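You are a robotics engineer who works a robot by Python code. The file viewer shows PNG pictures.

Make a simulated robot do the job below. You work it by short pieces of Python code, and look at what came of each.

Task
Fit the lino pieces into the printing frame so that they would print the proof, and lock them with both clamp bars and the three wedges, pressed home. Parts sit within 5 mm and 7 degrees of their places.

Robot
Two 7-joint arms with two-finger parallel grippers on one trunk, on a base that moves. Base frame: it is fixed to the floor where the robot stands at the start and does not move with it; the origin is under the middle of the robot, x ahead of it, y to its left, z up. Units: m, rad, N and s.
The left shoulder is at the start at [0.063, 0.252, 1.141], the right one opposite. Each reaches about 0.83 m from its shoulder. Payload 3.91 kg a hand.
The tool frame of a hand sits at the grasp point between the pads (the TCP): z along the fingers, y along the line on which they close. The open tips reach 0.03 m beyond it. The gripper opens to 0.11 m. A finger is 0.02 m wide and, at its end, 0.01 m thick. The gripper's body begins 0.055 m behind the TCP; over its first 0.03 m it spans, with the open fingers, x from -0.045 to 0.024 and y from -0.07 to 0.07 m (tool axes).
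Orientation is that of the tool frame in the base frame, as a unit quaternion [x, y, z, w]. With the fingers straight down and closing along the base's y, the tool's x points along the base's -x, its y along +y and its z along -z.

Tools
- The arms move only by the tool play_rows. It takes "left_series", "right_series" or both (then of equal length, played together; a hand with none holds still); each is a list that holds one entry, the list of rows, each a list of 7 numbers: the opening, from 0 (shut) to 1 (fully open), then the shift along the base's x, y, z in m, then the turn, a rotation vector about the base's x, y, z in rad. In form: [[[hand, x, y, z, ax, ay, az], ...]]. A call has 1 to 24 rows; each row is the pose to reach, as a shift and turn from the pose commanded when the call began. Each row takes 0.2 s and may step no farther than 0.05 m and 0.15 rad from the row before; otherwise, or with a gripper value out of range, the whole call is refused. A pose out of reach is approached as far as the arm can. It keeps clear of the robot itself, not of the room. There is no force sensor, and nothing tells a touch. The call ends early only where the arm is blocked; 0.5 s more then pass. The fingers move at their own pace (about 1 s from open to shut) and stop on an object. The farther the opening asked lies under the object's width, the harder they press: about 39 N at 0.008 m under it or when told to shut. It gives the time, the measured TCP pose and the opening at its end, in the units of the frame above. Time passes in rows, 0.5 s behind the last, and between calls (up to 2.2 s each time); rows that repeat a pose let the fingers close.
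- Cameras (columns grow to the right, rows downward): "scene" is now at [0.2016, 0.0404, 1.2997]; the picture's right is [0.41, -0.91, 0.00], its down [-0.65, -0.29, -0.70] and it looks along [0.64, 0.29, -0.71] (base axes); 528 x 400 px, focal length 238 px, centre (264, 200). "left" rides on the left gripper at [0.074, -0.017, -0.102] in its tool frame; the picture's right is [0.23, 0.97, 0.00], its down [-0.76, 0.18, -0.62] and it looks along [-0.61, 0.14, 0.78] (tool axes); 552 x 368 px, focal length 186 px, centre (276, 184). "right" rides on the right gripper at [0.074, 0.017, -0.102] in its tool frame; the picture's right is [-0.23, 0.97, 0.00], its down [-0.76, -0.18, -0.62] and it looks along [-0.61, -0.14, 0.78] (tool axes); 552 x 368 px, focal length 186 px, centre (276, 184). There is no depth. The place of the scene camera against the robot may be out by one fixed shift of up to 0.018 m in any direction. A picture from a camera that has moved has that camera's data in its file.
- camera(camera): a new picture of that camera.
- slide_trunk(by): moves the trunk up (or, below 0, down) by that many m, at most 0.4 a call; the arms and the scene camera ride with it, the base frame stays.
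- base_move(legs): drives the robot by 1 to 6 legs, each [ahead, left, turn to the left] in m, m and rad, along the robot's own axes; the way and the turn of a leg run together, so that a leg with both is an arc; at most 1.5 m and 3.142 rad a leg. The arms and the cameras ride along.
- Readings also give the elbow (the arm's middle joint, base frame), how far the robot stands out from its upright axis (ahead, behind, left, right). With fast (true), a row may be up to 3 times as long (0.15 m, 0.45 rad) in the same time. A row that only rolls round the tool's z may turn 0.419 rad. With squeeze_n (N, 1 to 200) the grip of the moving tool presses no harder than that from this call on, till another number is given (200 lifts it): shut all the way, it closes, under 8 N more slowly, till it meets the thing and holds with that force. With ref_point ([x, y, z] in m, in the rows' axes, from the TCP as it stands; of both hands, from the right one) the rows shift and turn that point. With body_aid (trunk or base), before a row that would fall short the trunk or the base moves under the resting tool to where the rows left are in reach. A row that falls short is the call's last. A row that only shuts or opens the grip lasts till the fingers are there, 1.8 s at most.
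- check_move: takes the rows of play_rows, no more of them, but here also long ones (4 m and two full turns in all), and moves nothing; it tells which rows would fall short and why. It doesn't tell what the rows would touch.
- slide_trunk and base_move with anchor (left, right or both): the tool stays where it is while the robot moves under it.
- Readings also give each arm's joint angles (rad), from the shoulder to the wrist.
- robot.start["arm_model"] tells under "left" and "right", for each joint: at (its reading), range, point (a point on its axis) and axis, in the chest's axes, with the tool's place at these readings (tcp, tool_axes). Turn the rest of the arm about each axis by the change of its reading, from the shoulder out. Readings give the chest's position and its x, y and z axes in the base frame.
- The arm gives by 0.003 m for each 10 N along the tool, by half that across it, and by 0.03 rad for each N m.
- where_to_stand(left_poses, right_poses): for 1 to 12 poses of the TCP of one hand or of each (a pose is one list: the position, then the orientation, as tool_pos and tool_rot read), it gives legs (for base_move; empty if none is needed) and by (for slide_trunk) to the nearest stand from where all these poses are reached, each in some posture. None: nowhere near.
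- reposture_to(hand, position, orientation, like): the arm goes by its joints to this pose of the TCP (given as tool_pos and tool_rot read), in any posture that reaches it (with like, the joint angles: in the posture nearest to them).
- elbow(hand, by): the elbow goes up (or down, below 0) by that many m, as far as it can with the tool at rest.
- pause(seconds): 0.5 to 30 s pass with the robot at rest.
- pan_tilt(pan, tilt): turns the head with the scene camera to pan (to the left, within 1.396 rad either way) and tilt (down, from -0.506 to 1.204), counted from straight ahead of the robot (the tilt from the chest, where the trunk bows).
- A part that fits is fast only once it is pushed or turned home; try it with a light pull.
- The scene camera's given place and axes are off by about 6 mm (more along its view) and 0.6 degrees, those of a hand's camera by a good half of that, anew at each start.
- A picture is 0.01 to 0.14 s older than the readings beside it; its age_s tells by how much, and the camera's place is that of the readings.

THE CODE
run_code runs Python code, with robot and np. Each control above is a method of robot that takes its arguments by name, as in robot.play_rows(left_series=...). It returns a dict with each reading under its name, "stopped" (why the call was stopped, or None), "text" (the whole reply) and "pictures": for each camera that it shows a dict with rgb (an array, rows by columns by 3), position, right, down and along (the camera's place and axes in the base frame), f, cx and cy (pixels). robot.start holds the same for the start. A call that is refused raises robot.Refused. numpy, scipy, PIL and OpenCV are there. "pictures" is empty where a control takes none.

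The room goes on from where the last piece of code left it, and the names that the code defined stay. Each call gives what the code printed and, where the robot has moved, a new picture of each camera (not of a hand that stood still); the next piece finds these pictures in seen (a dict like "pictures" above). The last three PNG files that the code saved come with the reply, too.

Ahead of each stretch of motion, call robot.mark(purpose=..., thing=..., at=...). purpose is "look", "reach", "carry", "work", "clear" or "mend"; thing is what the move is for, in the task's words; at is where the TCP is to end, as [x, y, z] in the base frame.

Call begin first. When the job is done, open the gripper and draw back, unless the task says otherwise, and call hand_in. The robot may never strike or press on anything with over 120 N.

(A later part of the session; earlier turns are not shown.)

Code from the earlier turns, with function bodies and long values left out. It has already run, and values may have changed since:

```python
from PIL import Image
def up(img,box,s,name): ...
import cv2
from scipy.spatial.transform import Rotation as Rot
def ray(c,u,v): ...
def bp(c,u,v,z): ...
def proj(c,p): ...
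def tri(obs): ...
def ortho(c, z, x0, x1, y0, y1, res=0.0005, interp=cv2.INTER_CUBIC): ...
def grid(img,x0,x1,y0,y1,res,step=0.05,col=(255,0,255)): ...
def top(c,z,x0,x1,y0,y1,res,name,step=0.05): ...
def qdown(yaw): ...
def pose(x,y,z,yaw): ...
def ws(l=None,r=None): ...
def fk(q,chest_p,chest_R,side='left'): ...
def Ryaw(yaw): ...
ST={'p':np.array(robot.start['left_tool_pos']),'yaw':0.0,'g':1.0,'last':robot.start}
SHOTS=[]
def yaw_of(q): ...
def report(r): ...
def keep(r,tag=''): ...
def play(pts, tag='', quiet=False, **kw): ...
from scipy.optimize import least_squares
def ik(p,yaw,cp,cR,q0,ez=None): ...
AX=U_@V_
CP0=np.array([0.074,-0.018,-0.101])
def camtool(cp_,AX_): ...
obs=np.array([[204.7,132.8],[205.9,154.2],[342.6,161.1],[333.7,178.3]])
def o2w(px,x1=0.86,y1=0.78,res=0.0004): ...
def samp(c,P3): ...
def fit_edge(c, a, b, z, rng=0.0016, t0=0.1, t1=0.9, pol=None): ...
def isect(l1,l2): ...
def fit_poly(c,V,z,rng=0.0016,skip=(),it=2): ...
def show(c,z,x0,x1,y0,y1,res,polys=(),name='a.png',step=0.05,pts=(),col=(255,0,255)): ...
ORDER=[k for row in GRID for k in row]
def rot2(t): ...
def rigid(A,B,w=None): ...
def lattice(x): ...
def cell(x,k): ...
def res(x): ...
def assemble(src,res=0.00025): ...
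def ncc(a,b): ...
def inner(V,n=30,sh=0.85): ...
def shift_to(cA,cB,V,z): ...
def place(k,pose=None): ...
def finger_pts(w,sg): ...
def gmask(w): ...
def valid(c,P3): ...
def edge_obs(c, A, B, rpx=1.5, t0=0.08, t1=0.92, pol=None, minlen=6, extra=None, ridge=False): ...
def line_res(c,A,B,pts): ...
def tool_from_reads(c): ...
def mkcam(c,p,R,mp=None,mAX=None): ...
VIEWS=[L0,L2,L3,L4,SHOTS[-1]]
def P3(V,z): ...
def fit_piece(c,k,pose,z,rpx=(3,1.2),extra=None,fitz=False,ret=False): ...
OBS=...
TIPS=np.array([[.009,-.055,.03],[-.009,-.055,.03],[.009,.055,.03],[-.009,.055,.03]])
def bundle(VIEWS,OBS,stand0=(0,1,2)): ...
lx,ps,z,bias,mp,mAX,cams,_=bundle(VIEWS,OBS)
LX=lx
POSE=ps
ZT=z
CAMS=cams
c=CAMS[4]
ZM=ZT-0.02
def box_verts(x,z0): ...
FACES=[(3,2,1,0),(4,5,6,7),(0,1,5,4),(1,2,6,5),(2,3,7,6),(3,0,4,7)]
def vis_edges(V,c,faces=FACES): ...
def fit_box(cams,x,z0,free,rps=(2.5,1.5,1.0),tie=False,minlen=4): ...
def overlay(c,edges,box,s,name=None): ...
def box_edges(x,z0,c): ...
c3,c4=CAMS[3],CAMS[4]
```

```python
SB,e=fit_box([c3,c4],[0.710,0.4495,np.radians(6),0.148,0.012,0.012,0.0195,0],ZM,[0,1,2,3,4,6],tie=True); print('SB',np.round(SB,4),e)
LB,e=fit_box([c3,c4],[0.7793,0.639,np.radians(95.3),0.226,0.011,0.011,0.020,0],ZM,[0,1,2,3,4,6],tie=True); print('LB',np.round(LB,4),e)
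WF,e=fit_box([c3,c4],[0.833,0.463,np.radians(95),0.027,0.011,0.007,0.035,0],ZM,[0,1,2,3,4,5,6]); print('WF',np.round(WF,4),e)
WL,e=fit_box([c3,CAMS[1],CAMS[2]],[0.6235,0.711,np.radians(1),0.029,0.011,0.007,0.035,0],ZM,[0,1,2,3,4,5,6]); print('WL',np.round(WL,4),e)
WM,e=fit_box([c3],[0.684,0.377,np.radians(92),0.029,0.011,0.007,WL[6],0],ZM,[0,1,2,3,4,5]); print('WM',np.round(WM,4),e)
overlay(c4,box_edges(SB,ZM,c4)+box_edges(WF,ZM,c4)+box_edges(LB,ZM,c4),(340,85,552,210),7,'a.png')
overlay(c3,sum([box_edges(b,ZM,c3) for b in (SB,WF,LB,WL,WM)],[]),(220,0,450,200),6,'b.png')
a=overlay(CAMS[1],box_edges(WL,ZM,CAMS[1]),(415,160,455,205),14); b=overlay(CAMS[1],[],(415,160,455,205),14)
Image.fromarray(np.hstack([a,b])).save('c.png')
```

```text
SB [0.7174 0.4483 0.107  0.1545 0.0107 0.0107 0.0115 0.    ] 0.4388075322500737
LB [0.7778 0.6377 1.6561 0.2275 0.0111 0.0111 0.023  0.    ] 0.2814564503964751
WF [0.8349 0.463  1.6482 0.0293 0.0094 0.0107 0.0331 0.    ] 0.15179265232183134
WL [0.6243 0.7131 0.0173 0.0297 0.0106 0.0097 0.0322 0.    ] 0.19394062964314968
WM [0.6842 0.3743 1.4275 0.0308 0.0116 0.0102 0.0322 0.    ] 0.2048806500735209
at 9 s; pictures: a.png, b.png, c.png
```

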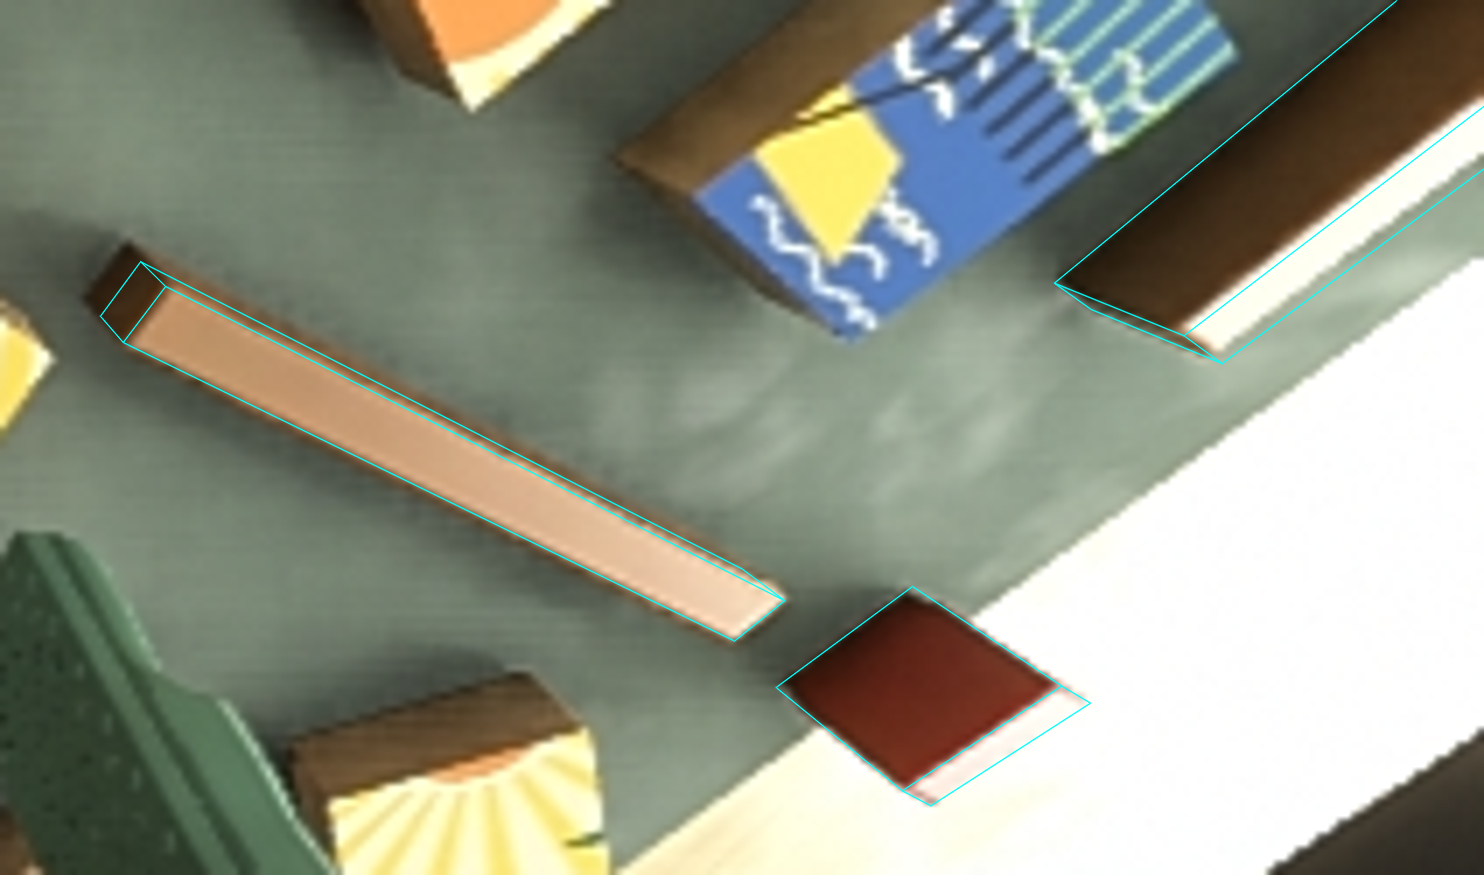

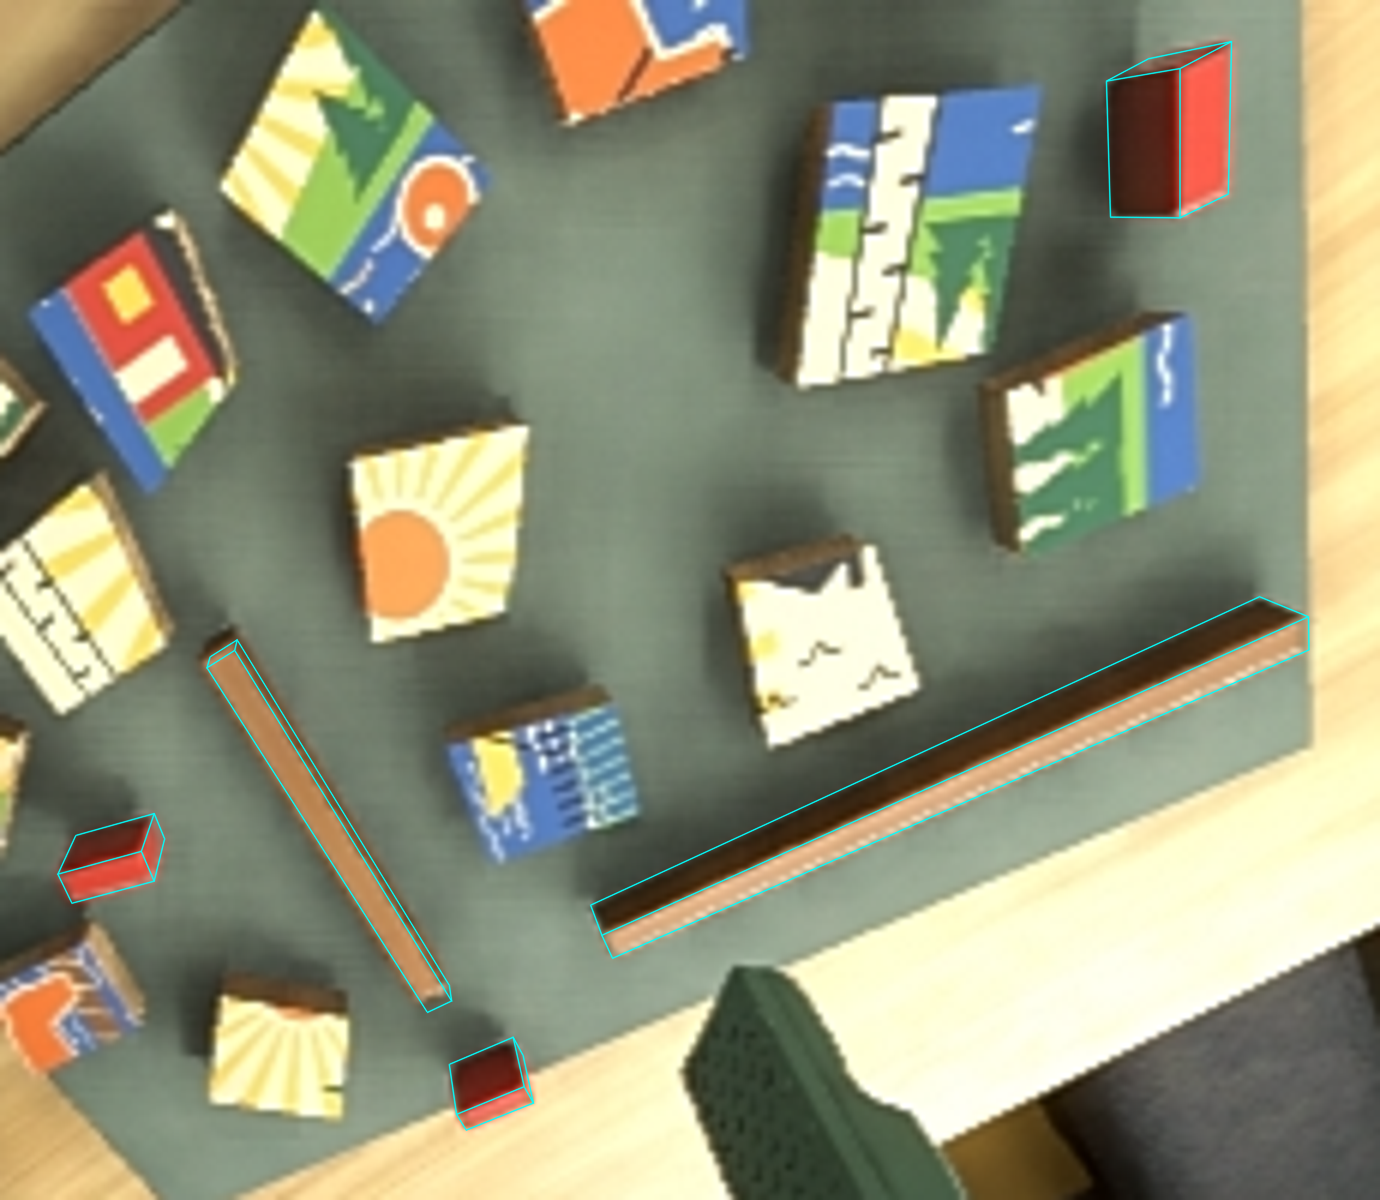

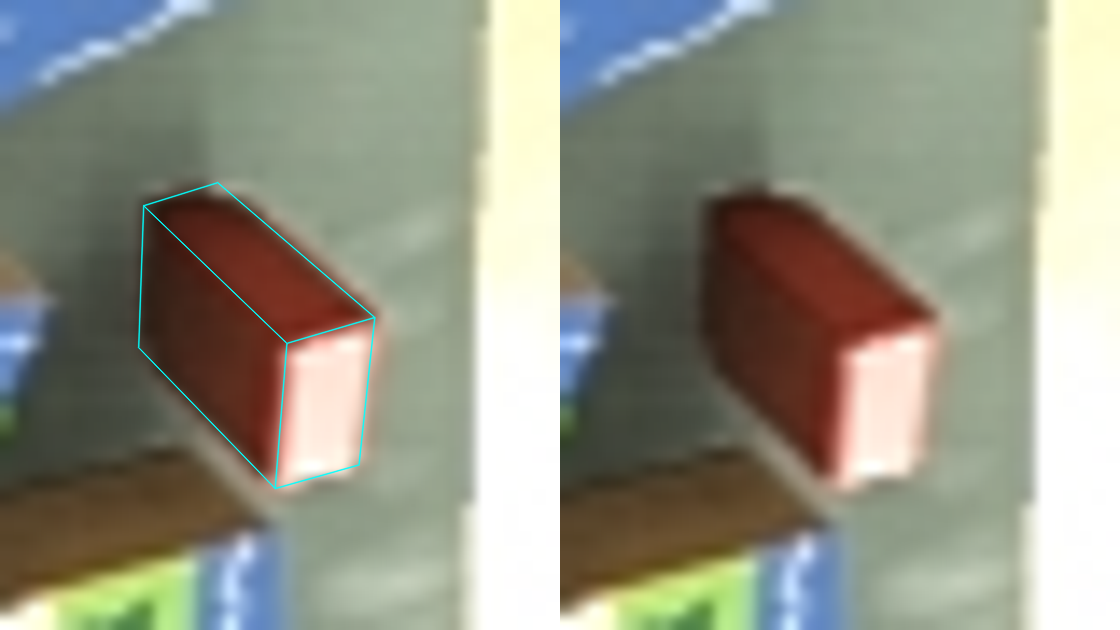

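```python
SB,e=fit_box([c3,c4],[0.7095,0.4497,np.radians(6),0.146,0.011,0.011,0.022,0],ZM,[0,1,2,3,4],tie=True,rps=(1.5,1.0,1.0)); print('SB',np.round(SB,4),e)
def band(V,c0,psi,half=0.009):
    ex=np.array([np.cos(psi),np.sin(psi)]); ey=np.array([-ex[1],ex[0]])
    pts=np.concatenate([np.linspace(V[i],V[(i+1)%len(V)],200) for i in range(len(V))])-c0
    m=np.abs(pts@ex)<=half; y=pts[m]@ey
    return c0+ey*(y.min()+y.max())/2, y.max()-y.min()
def centroid(V):
    x,y=V[:,0],V[:,1]; x1,y1=np.roll(x,-1),np.roll(y,-1); a=x*y1-x1*y
    return np.array([((x+x1)*a).sum(),((y+y1)*a).sum()])/(3*a.sum())
def dense(V,n=60): return np.concatenate([np.linspace(V[i],V[(i+1)%len(V)],n) for i in range(len(V))])
def clearance(c0,psi,w,obst):
    ex=np.array([np.cos(psi),np.sin(psi)]); ey=np.array([-ex[1],ex[0]]); out=[]
    for sg in(-1,1):
        best=(9,None)
        for nm,V in obst.items():
            q=dense(V)-c0; dx=np.maximum(np.abs(q@ex)-0.0105,0); dy=np.maximum(np.abs(sg*(q@ey)-(w/2+0.0055))-0.0055,0)
            d=np.hypot(dx,dy).min()
            if d<best[0]: best=(d,nm)
        out.append((round(best[0]*1000,1),best[1]))
    return out
ONMAT=set(ORDER); BOX={'SB':SB,'LB':LB,'WF':WF,'WL':WL,'WM':WM}
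def obstacles(ex=None):
    o={k:place(k) for k in ONMAT if k!=ex}
    o.update({n:box_verts(b,ZM)[4:,:2] for n,b in BOX.items() if n!=ex}); return o
def ease(n): 
    s=np.arange(1,n+1)/n; return s*s*(3-2*s)*0.5+0.5*s
def seg(p1,yaw1,g1,n=None,p0=None,yaw0=None,g0=None,v=0.035,gfast=1.0):
    p0=ST['p'] if p0 is None else np.array(p0); yaw0=ST['yaw'] if yaw0 is None else yaw0; g0=ST['g'] if g0 is None else g0
    p1=np.array(p1)
    if n is None: n=int(max(1,np.ceil(np.linalg.norm(p1-p0)/v),np.ceil(abs(yaw1-yaw0)/0.115)))
    return [[g0+(g1-g0)*min(1,s*gfast),*(p0+(p1-p0)*s),yaw0+(yaw1-yaw0)*s] for s in ease(n)]
k=14; V=place(k); psi=POSE[k][0]+np.radians(2)
c0=rot2(POSE[k][0])@np.array([-0.031,-0.022])+POSE[k][1]
g,w=band(V,c0,psi); print(g,w,np.degrees(psi),clearance(g,psi,w+0.010,obstacles(k)))
off=ST['p']-CAMS[4]['TP']; print(off)
DEPTH=0.006
tgt=np.r_[g,ZT+0.03-DEPTH]+off
go=(w+0.010)/0.11
robot.mark(purpose="reach",thing="lino piece with the cut corner",at=tgt.tolist())
rows=seg(tgt+[0,0,0.02],psi,go,n=3,gfast=2)+[[go,*(tgt+[0,0,0.008]),psi],[go,*tgt,psi]]
r=play(rows,'at14')
c=SHOTS[-1]; cc=mkcam(c,*tool_from_reads(c))
o=fit_piece(cc,14,POSE[14],ZT,fitz=True,ret=True); print(np.degrees(o[0][0]-POSE[14][0]),(o[0][1]-POSE[14][1])*1000,o[1],np.round(o[3],2))
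for kk in (11,12,6,15,13):
    o2=fit_piece(cc,kk,POSE[kk],ZT,fitz=True,ret=True)
    if o2: print(kk,np.degrees(o2[0][0]-POSE[kk][0]),(o2[0][1]-POSE[kk][1])*1000,o2[1],np.round(o2[3],2))
up(c['rgb'],(180,70,380,220),6,'a.png')
```

```text
SB [0.7077 0.4494 0.1068 0.1453 0.0105 0.0105 0.022  0.    ] 0.2479199780518872
[0.54288799 0.40031643] 0.045507361027128684 -69.6380948183242 [(np.float64(27.7), 15), (np.float64(0.9), 12)]
[-0.00077819 -0.00043769 -0.00024382]
t 10.5 pos [0.5427, 0.3996, 0.9324] err mm [ 0.6 -0.3 -0.8] yaw -69.8 (cmd -69.6) tilt [ 0.0033 -0.0023] w 0.0554 stopped None
   q [-0.218, 1.206, 0.319, 2.396, 1.194, -1.656, -0.559] elbow [0.2815, 0.5681, 1.1051] chest [0.2927, 0.0008, 1.2231]
-0.17126777903525417 [-0.63586662 -1.16306128] 0.9084624705697067 [-0.09 -0.    0.02 -0.02 -0.14  0.14  0.18 -0.3  -0.04  0.14]
11 -0.10959559472878501 [-0.30438726 -0.505792  ] 0.9083673151523614 [-0.14  0.36 -0.05 -0.04  0.01  0.06  0.24 -0.33]
12 0.06434942450455719 [-0.78992074 -0.70543756] 0.9088942021078481 [ 0.01 -0.01 -0.    0.  ]
6 0.10309070408396816 [-0.14564568 -0.78797748] 0.9084565438163061 [-0.05  0.15 -0.15  0.06  0.11  0.06  0.11 -0.21]
15 0.5114283831529918 [0.90954107 0.93320822] 0.9088917525874091 [-0.07  0.07  0.01 -0.01]
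at 10 s; pictures: scene, left, a.png
```

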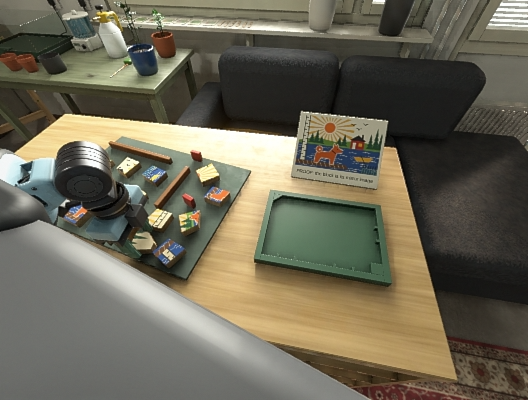

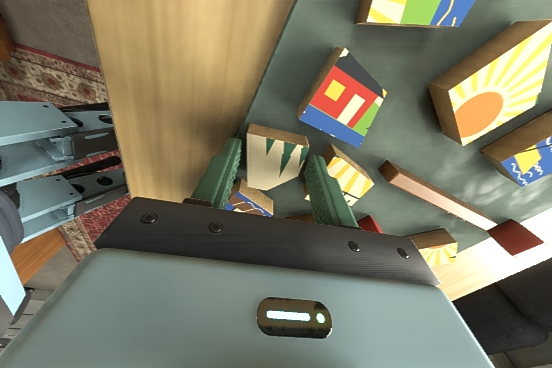

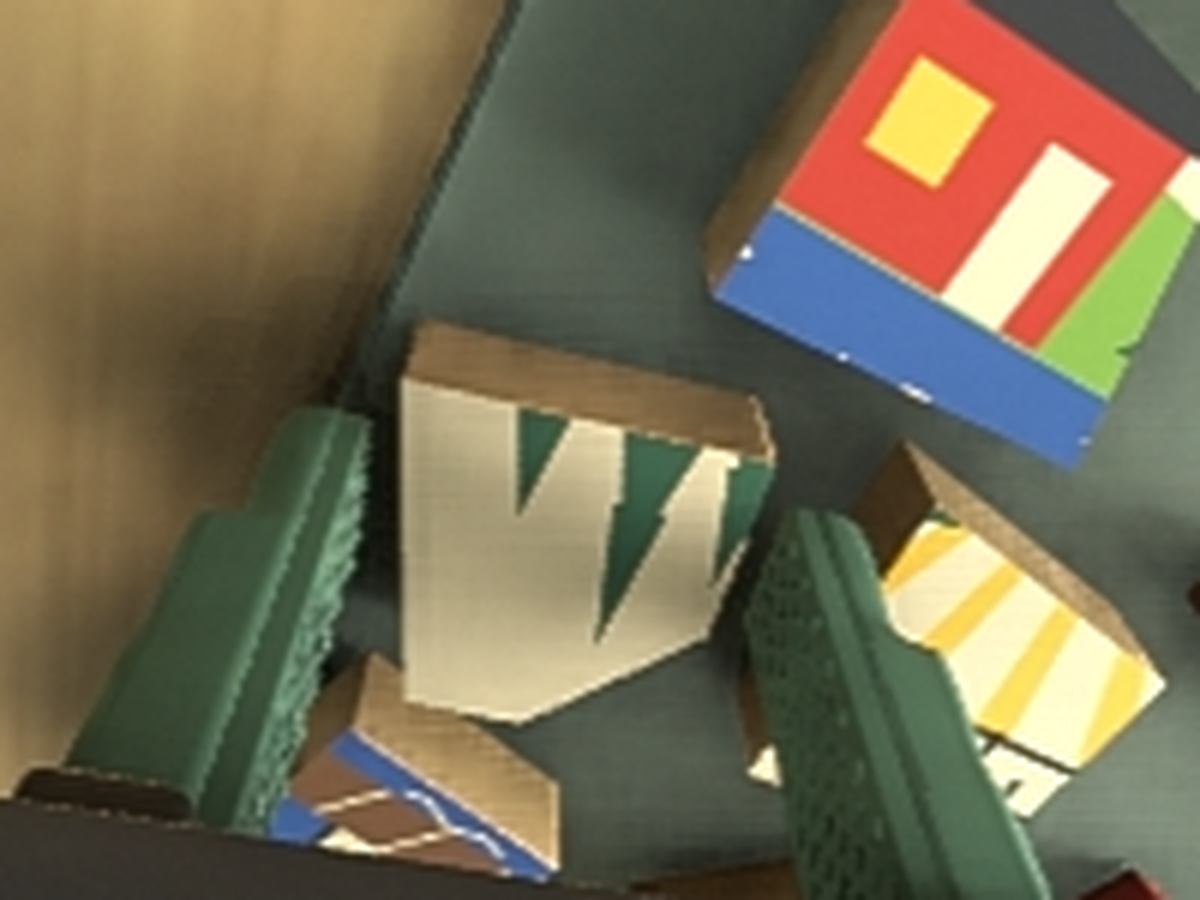

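```python
def add_view(c,ks,rpx=(2.5,1.0)):
    c['f32']=c['rgb'].astype(np.float32); c['mask']=gmask(c['w'])
    VIEWS.append(c); vi=len(VIEWS)-1; cc=mkcam(c,*tool_from_reads(c))
    for k in ks:
        o=fit_piece(cc,k,POSE[k],ZT,rpx=rpx,fitz=True,ret=True)
        if o: OBS.extend([(vi,k,i,e) for i,e in o[2]])
add_view(SHOTS[-1],[14,11,12,6,3])
TIPS=np.vstack([TIPS[:4],[[.009,-.0277,.03],[.009,.0277,.03],[-.009,.0277,.03]]]); obs=np.vstack([obs[:4],[[241.3,140],[312.8,155],[304.2,172.5]]])
lx,ps,z,bias,mp,mAX,cams,_=bundle(VIEWS,OBS)
print(np.round(lx[:4]*1000,1),z,mp); print(proj(camtool(mp,mAX),TIPS)-obs)
print('TCP',cams[-1]['TP'],'cmd',ST['p'],'depth',z-(cams[-1]['TP'][2]-0.03))
```

```text
rms px 0.25614823388371377 z,bias,mount,base [-0.5   0.1   0.96  1.12 -0.31 -1.38  1.59  1.93 -0.42 -0.4  -0.67] sd [1.06 0.05 0.38 0.39 0.54 1.33 1.58 2.76 0.99 0.99 1.23]
[[-0.4  -0.8  -0.3  -0.58  0.4  -0.11]
 [ 0.17  0.98 -0.02  0.42  0.1   0.17]
 [ 0.07 -0.19  0.26 -0.09 -0.12 -0.58]
 [-0.77 -0.05 -0.17  0.49  0.14 -0.8 ]
 [ 0.45  0.06 -0.15 -0.4  -0.03  0.19]
 [ 0.54  0.51  0.53  0.61 -0.59  0.2 ]]
[227.9 148.1  21.8  21.7] 0.9089828672221045 [ 0.07495537 -0.01687794 -0.10131237]
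[[ 0.60064686 -0.15189648]
 [-0.51383002 -0.56942498]
 [-0.03154327  0.35293843]
 [-0.17552036  0.22025952]
 [ 0.90221724  0.39167897]
 [-1.6143361  -0.13255432]
 [-0.1416463   0.2967364 ]]
TCP [0.54316515 0.400075   0.93325537] cmd [0.54210981 0.39987875 0.93323763] depth 0.005727497795631753
at 10 s; pictures: none, as the robot has not moved
```

```python
LX=lx; POSE=ps; ZT=z; ZM=ZT-0.02; BIAS=bias; MOUNT={'p':mp,'AX':mAX}; CELL={k:cell(LX,k) for k in ORDER}; CAMS=cams
r=play([[0,*ST['p'],ST['yaw']]],'closed14',squeeze_n=15)
c=SHOTS[-1]; cc=mkcam(c,*tool_from_reads(c))
robot.mark(purpose="carry",thing="lino piece with the cut corner",at=[0.77,0.16,0.935])
r=play(seg(ST['p']+[0,0,0.045],ST['yaw'],0,n=3),'lift14')
# a virtual level tool frame (origin TCP, x ahead of the camera, z up) for in-hand measurements
def handcam(c): return mkcam(c,np.zeros(3),Ryaw(0))
def to_hand(pose,p,yaw): return (pose[0]-yaw, rot2(-yaw)@(pose[1]-p[:2]))
def from_hand(h,p,yaw): return (h[0]+yaw, rot2(yaw)@h[1]+p[:2])
h0=to_hand(POSE[14],CAMS[-1]['TP'],yaw_of(CAMS[-1]['TR'].as_quat()))
for c in SHOTS[-2:]:
    o=fit_piece(handcam(c),14,h0,-0.024,fitz=True,ret=True); print(np.degrees(o[0][0]-h0[0]),(o[0][1]-h0[1])*1000,o[1],np.round(o[3],2))
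V=P3(place(14,o[0]),o[1]); overlay(handcam(c),[(V[i-1],V[i]) for i in range(5)],(200,90,350,210),8,'a.png')
```

```text
t 11.6 pos [0.543, 0.3997, 0.9324] err mm [ 0.9 -0.2 -0.8] yaw -69.8 (cmd -69.6) tilt [ 0.0016 -0.0011] w 0.044 stopped None
   q [-0.218, 1.206, 0.319, 2.398, 1.194, -1.656, -0.559] elbow [0.2815, 0.5681, 1.1051] chest [0.2928, 0.0008, 1.2231]
t 12.6 pos [0.5432, 0.4, 0.9771] err mm [ 1.1  0.1 -1.1] yaw -69.8 (cmd -69.6) tilt [ 0.0016 -0.0011] w 0.044 stopped None
   q [-0.185, 1.23, 0.445, 2.435, 1.328, -1.759, -0.531] elbow [0.2881, 0.569, 1.1196] chest [0.2928, 0.0008, 1.2231]
-0.3472598784640087 [0.61748036 0.29327317] -0.024956848895885744 [-0.08 -0.02  0.09  0.06 -0.18  0.07  0.14 -0.12]
-0.49816417728906925 [0.80923975 0.35232083] -0.025142189472503965 [-0.18  0.01  0.05  0.19 -0.11  0.01  0.13 -0.1 ]
at 13 s; pictures: scene, left, a.png
```

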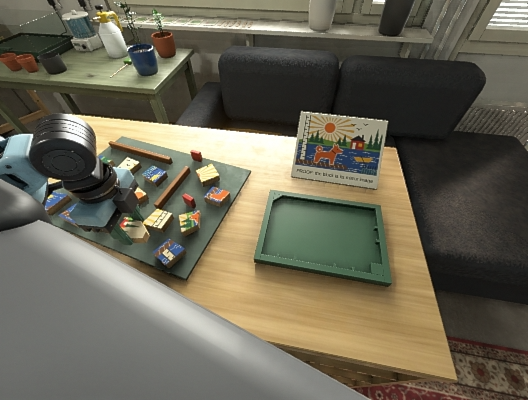

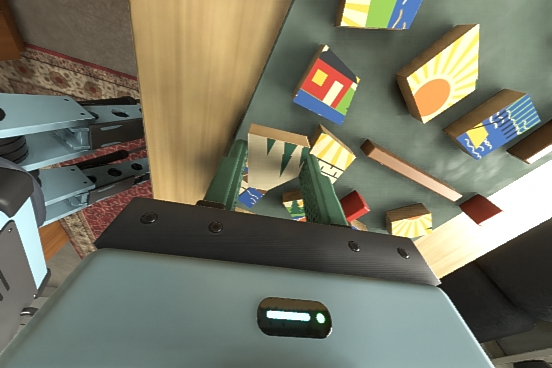

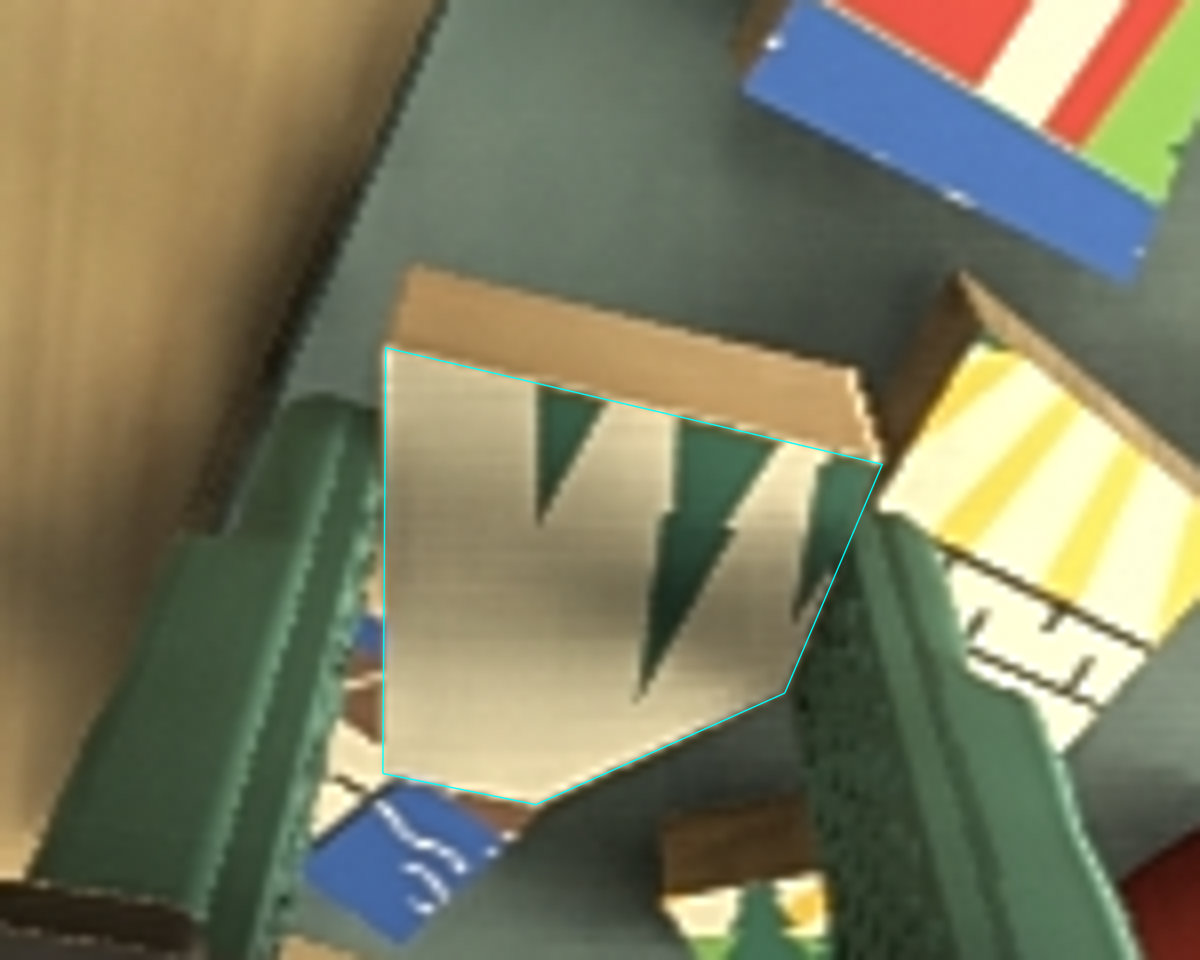

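```python
H14=(o[0],o[1])
rows=seg([0.72,0.125,1.005],np.radians(15.5)-H14[0][0],0)
print(len(rows),robot.check_move(left_series=[[[0,*(np.array(a[1:4])-ST['p']),0,0,a[4]-ST['yaw']] for a in rows]])['text'])
r=play(rows,'frame1')
c=SHOTS[-1]; F1=mkcam(c,*tool_from_reads(c))
show(F1,0.905,0.59,0.91,-0.14,0.24,0.0003)
```

```text
14 every row is in reach
t 16.1 pos [0.7215, 0.1254, 1.0046] err mm [ 1.5  0.4 -0.4] yaw 17.2 (cmd 17.6) tilt [-0.0028 -0.0085] w 0.0444 stopped None
   q [1.567, 0.557, -1.271, 1.868, 1.37, -1.77, 1.553] elbow [0.5982, 0.4033, 1.139] chest [0.2926, 0.0008, 1.2234]
at 16 s; pictures: scene, left, a.png
```

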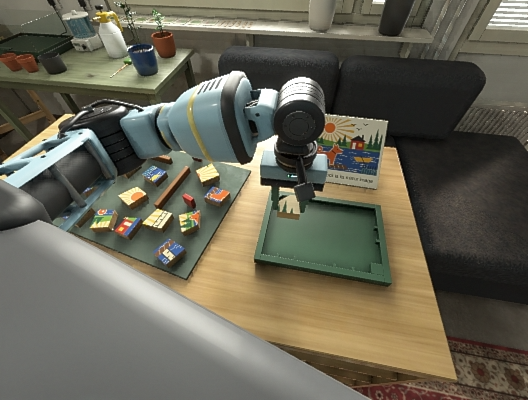

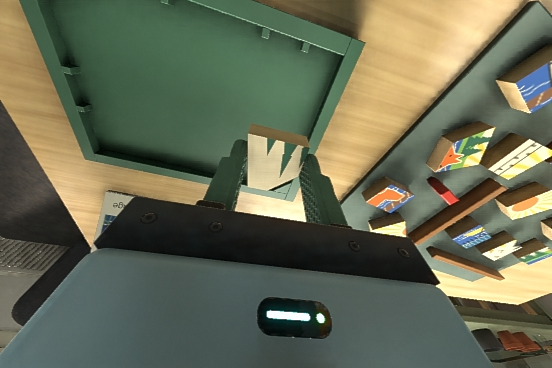

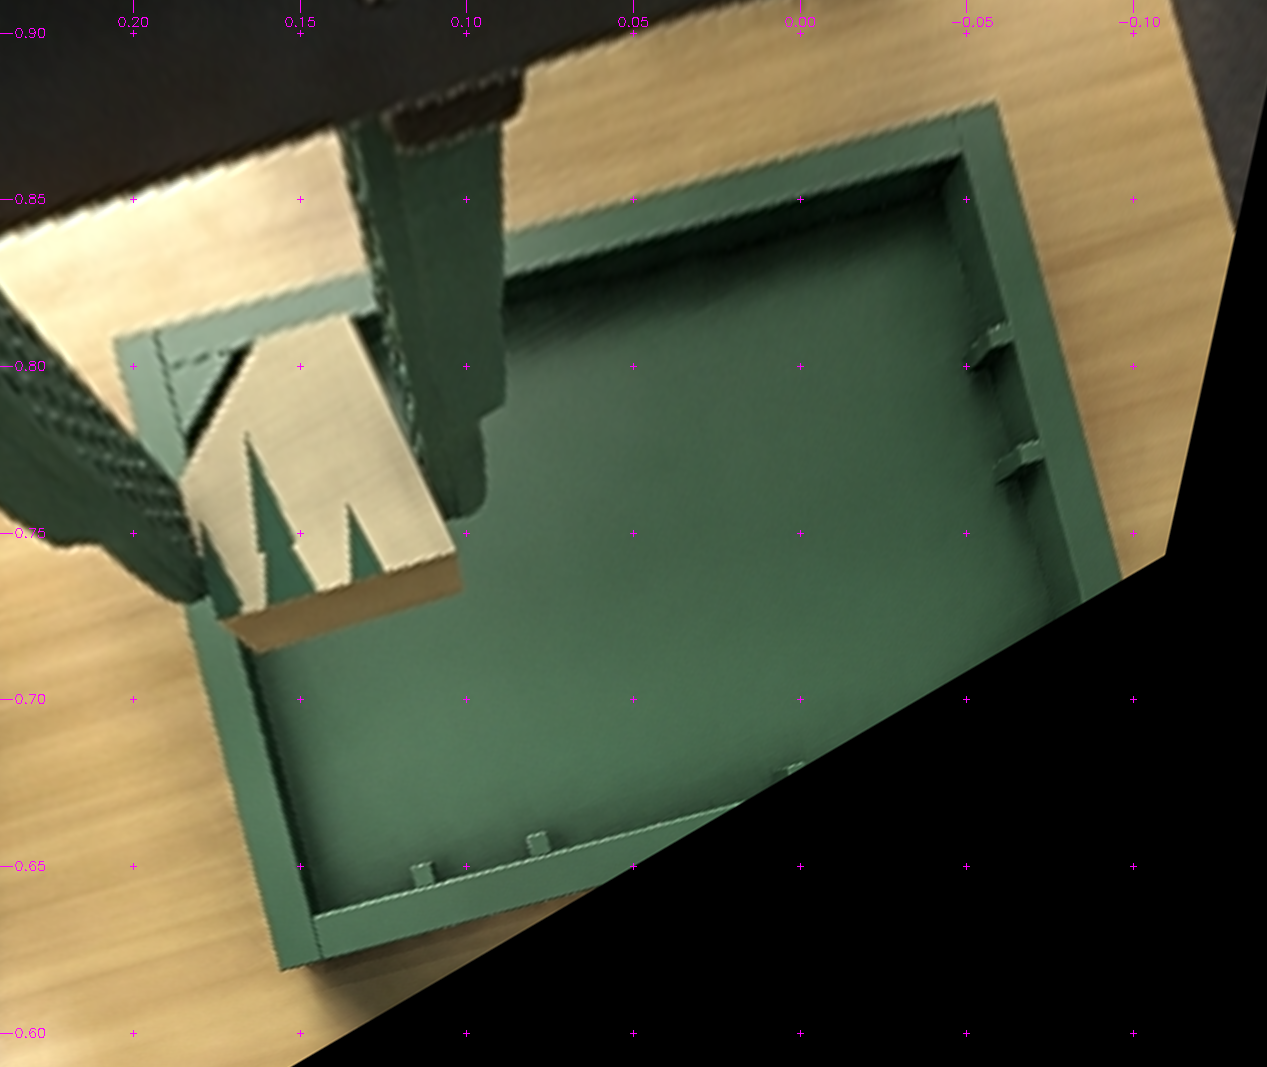

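```python
# frame params: ox,oy,theta,W,H,tw,zW,zF,zTab,chamfer
FR=np.array([0.7995,0.190,np.radians(15),0.248,0.172,0.012,0.905,0.892,0.887,0.022])
FSC=np.array([1e-3,1e-3,0.005,1e-3,1e-3,1e-3,1e-3,1e-3,1e-3,1e-3])
def f2w(F,XY,z=None):
    XY=np.asarray(XY,float); w=XY@rot2(F[2]).T+F[:2]
    return w if z is None else np.concatenate([w,np.full(w.shape[:-1]+(1,),z)],-1)
def w2f(F,xy): return (np.asarray(xy)[...,:2]-F[:2])@rot2(F[2])
def frame_edges(F):
    _,_,_,W,H,t,zW,zF,zT,ch=F; E={}
    def add(n,a,b,z,need=None): E[n]=(f2w(F,a,z),f2w(F,b,z),None if need is None else rot2(F[2])@np.array(need,float))
    O=[(t,t),(t,-W-t),(-H-t,-W-t),(-H-t,t)]; N=[(1,0),(0,-1),(-1,0),(0,1)]
    for i,n in enumerate('TRBL'):
        add('o'+n,O[i],O[(i+1)%4],zW); add('b'+n,O[i],O[(i+1)%4],zT,N[i])
    I={'T':((0,-ch),(0,-W),(-1,0)),'R':((0,-W),(-H+0.025,-W),(0,1)),'B':((-H,-W+0.025),(-H,0),(1,0)),'L':((-H,0),(-ch,0),(0,-1)),'C':((-ch,0),(0,-ch),(-.7,-.7))}
    for n,(a,b,nn) in I.items(): add('i'+n,a,b,zW); add('f'+n,a,b,zF,nn)
    return E
def held_mask(c,k,H):
    hc=handcam(c); V=place(k,H[0]); m=np.zeros((368,552),np.uint8)
    q=proj(hc,np.vstack([P3(V,H[1]),P3(V,H[1]-0.02)]))
    cv2.fillConvexPoly(m,cv2.convexHull(np.rint(q-0.5).astype(np.int32)),1); return cv2.dilate(m,np.ones((5,5),np.uint8))
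def frame_obs(c,F,rp,names=None,extra=None):
    out=[]
    for n,(A,B,need) in frame_edges(F).items():
        if names is not None and n not in names: continue
        if need is not None:
            t=c['position']-(A+B)/2
            if t[:2]@need/t[2]<0.25: continue
        o=edge_obs(c,A,B,rp,t0=0.03,t1=0.97,extra=extra,minlen=10)
        if o and o['sc']>4: out.append((n,o))
    return out
def fit_frame(cs,F,free,rps=(4,2,1),names=None,verbose=False):
    F=F.copy()
    for rp in rps:
        ob=[(c,n,o) for c in cs for n,o in frame_obs(c,F,rp,names,c.get('extra'))]; F0=F.copy()
        def mk(d): G=F0.copy(); G[free]+=d*FSC[free]; return G
        def f(d):
            E=frame_edges(mk(d))
            return np.concatenate([line_res(c,E[n][0],E[n][1],o['p'])*min(1.5,o['len']/40)**.5*min(1,o['sc']/15) for c,n,o in ob]+[d*0.02])
        s=least_squares(f,np.zeros(len(free)),loss='soft_l1',f_scale=0.3); F=mk(s.x)
    if verbose:
        E=frame_edges(F)
        for c,n,o in ob: print(c.get('tag'),n,round(o['sc']),round(o['len']),np.round(line_res(c,E[n][0],E[n][1],o['p']),2))
    return F
F1['extra']=held_mask(F1,14,H14); F1['mask']=gmask(F1['w'])
TOPN=['oT','oR','oB','oL','iT','iR','iB','iL','iC']
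FR=fit_frame([F1],FR,[0,1,2,3,4,5],names=TOPN,rps=(2,1.5,1),verbose=True); print(np.round(FR,4),np.degrees(FR[2]))
overlay(F1,[(a,b) for a,b,_ in frame_edges(FR).values()],(0,0,380,210),4,'a.png')
```

```text
frame1 oT 40 143 [-0.22 -0.09]
frame1 oR 31 165 [0.36 0.06]
frame1 oB 27 107 [-0.05  0.02]
frame1 oL 36 111 [-0.06  0.03]
frame1 iT 45 93 [0.05 0.24]
frame1 iR 22 155 [-0.03 -0.24]
frame1 iB 56 149 [0.04 0.  ]
frame1 iL 41 82 [ 0.05 -0.  ]
frame1 iC 70 4 [-0.02 -0.08]
[0.7993 0.1907 0.262  0.2482 0.1703 0.0131 0.905  0.892  0.887  0.022 ] 15.009334793550172
at 16 s; pictures: a.png
```

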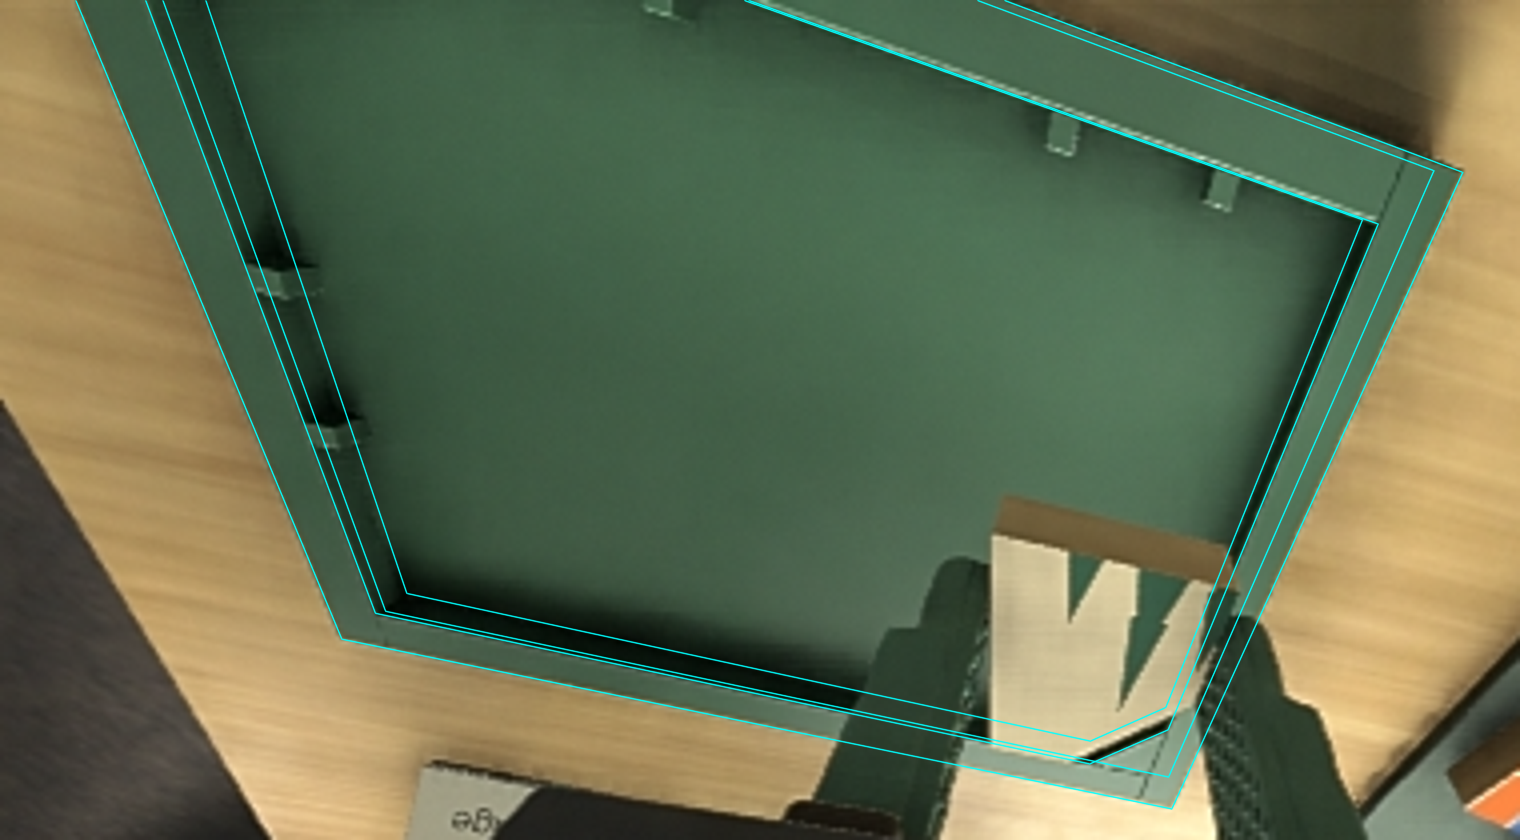

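```python
def tool_for(pose_w,h):
    yaw=pose_w[0]-h[0]; return pose_w[1]-rot2(yaw)@h[1], yaw
def fpose(F,pl): return (F[2]+pl[0], f2w(F,pl[1]))
xy,yaw=tool_for(fpose(FR,(0,np.array([-0.003,-0.003]))),H14[0])
off=ST['p']-F1['TP']; print(off,xy,np.degrees(yaw))
r=play(seg(np.r_[xy+off[:2],0.962],yaw,0,n=3),'frame2')
c=SHOTS[-1]; F2=mkcam(c,*tool_from_reads(c)); F2['extra']=held_mask(F2,14,H14); F2['mask']=gmask(F2['w'])
o=fit_piece(handcam(c),14,H14[0],H14[1],fitz=True,ret=True); print(np.degrees(o[0][0]-H14[0][0]),(o[0][1]-H14[0][1])*1000,o[1],np.round(o[3],2))
G=fit_frame([F2],FR,[0,1,2,6],names=TOPN,verbose=True); print(np.round(G,4),np.degrees(G[2]))
overlay(F2,[(a,b) for a,b,_ in frame_edges(G).values()],(0,0,400,220),4,'a.png')
up(c['rgb'],(0,0,400,220),4,'b.png')
```

```text
[-0.00100556 -0.0006418   0.00029127] [0.77240756 0.15680112] 17.07019134845571
t 17.3 pos [0.7703, 0.1598, 0.9616] err mm [-1.1  3.6 -0.4] yaw 17.2 (cmd 17.1) tilt [-0.0014 -0.0043] w 0.0444 stopped None
   q [1.52, 0.578, -1.293, 1.674, 1.295, -1.676, 1.342] elbow [0.5924, 0.4111, 1.1259] chest [0.2925, 0.0008, 1.2234]
0.22478090789795424 [ 0.01318896 -0.00109015] -0.025352306982964215 [ 0.02 -0.05  0.07 -0.02 -0.1   0.07  0.05 -0.05]
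frame2 oT 33 181 [-0.11 -0.24]
frame2 oL 40 143 [ 0.18 -0.01]
frame2 iT 44 184 [0.1 0.2]
frame2 iL 40 139 [-0.12 -0.04]
[0.8016 0.1929 0.2631 0.2482 0.1703 0.0131 0.9015 0.892  0.887  0.022 ] 15.073629393644225
at 17 s; pictures: scene, left, a.png, b.png
```

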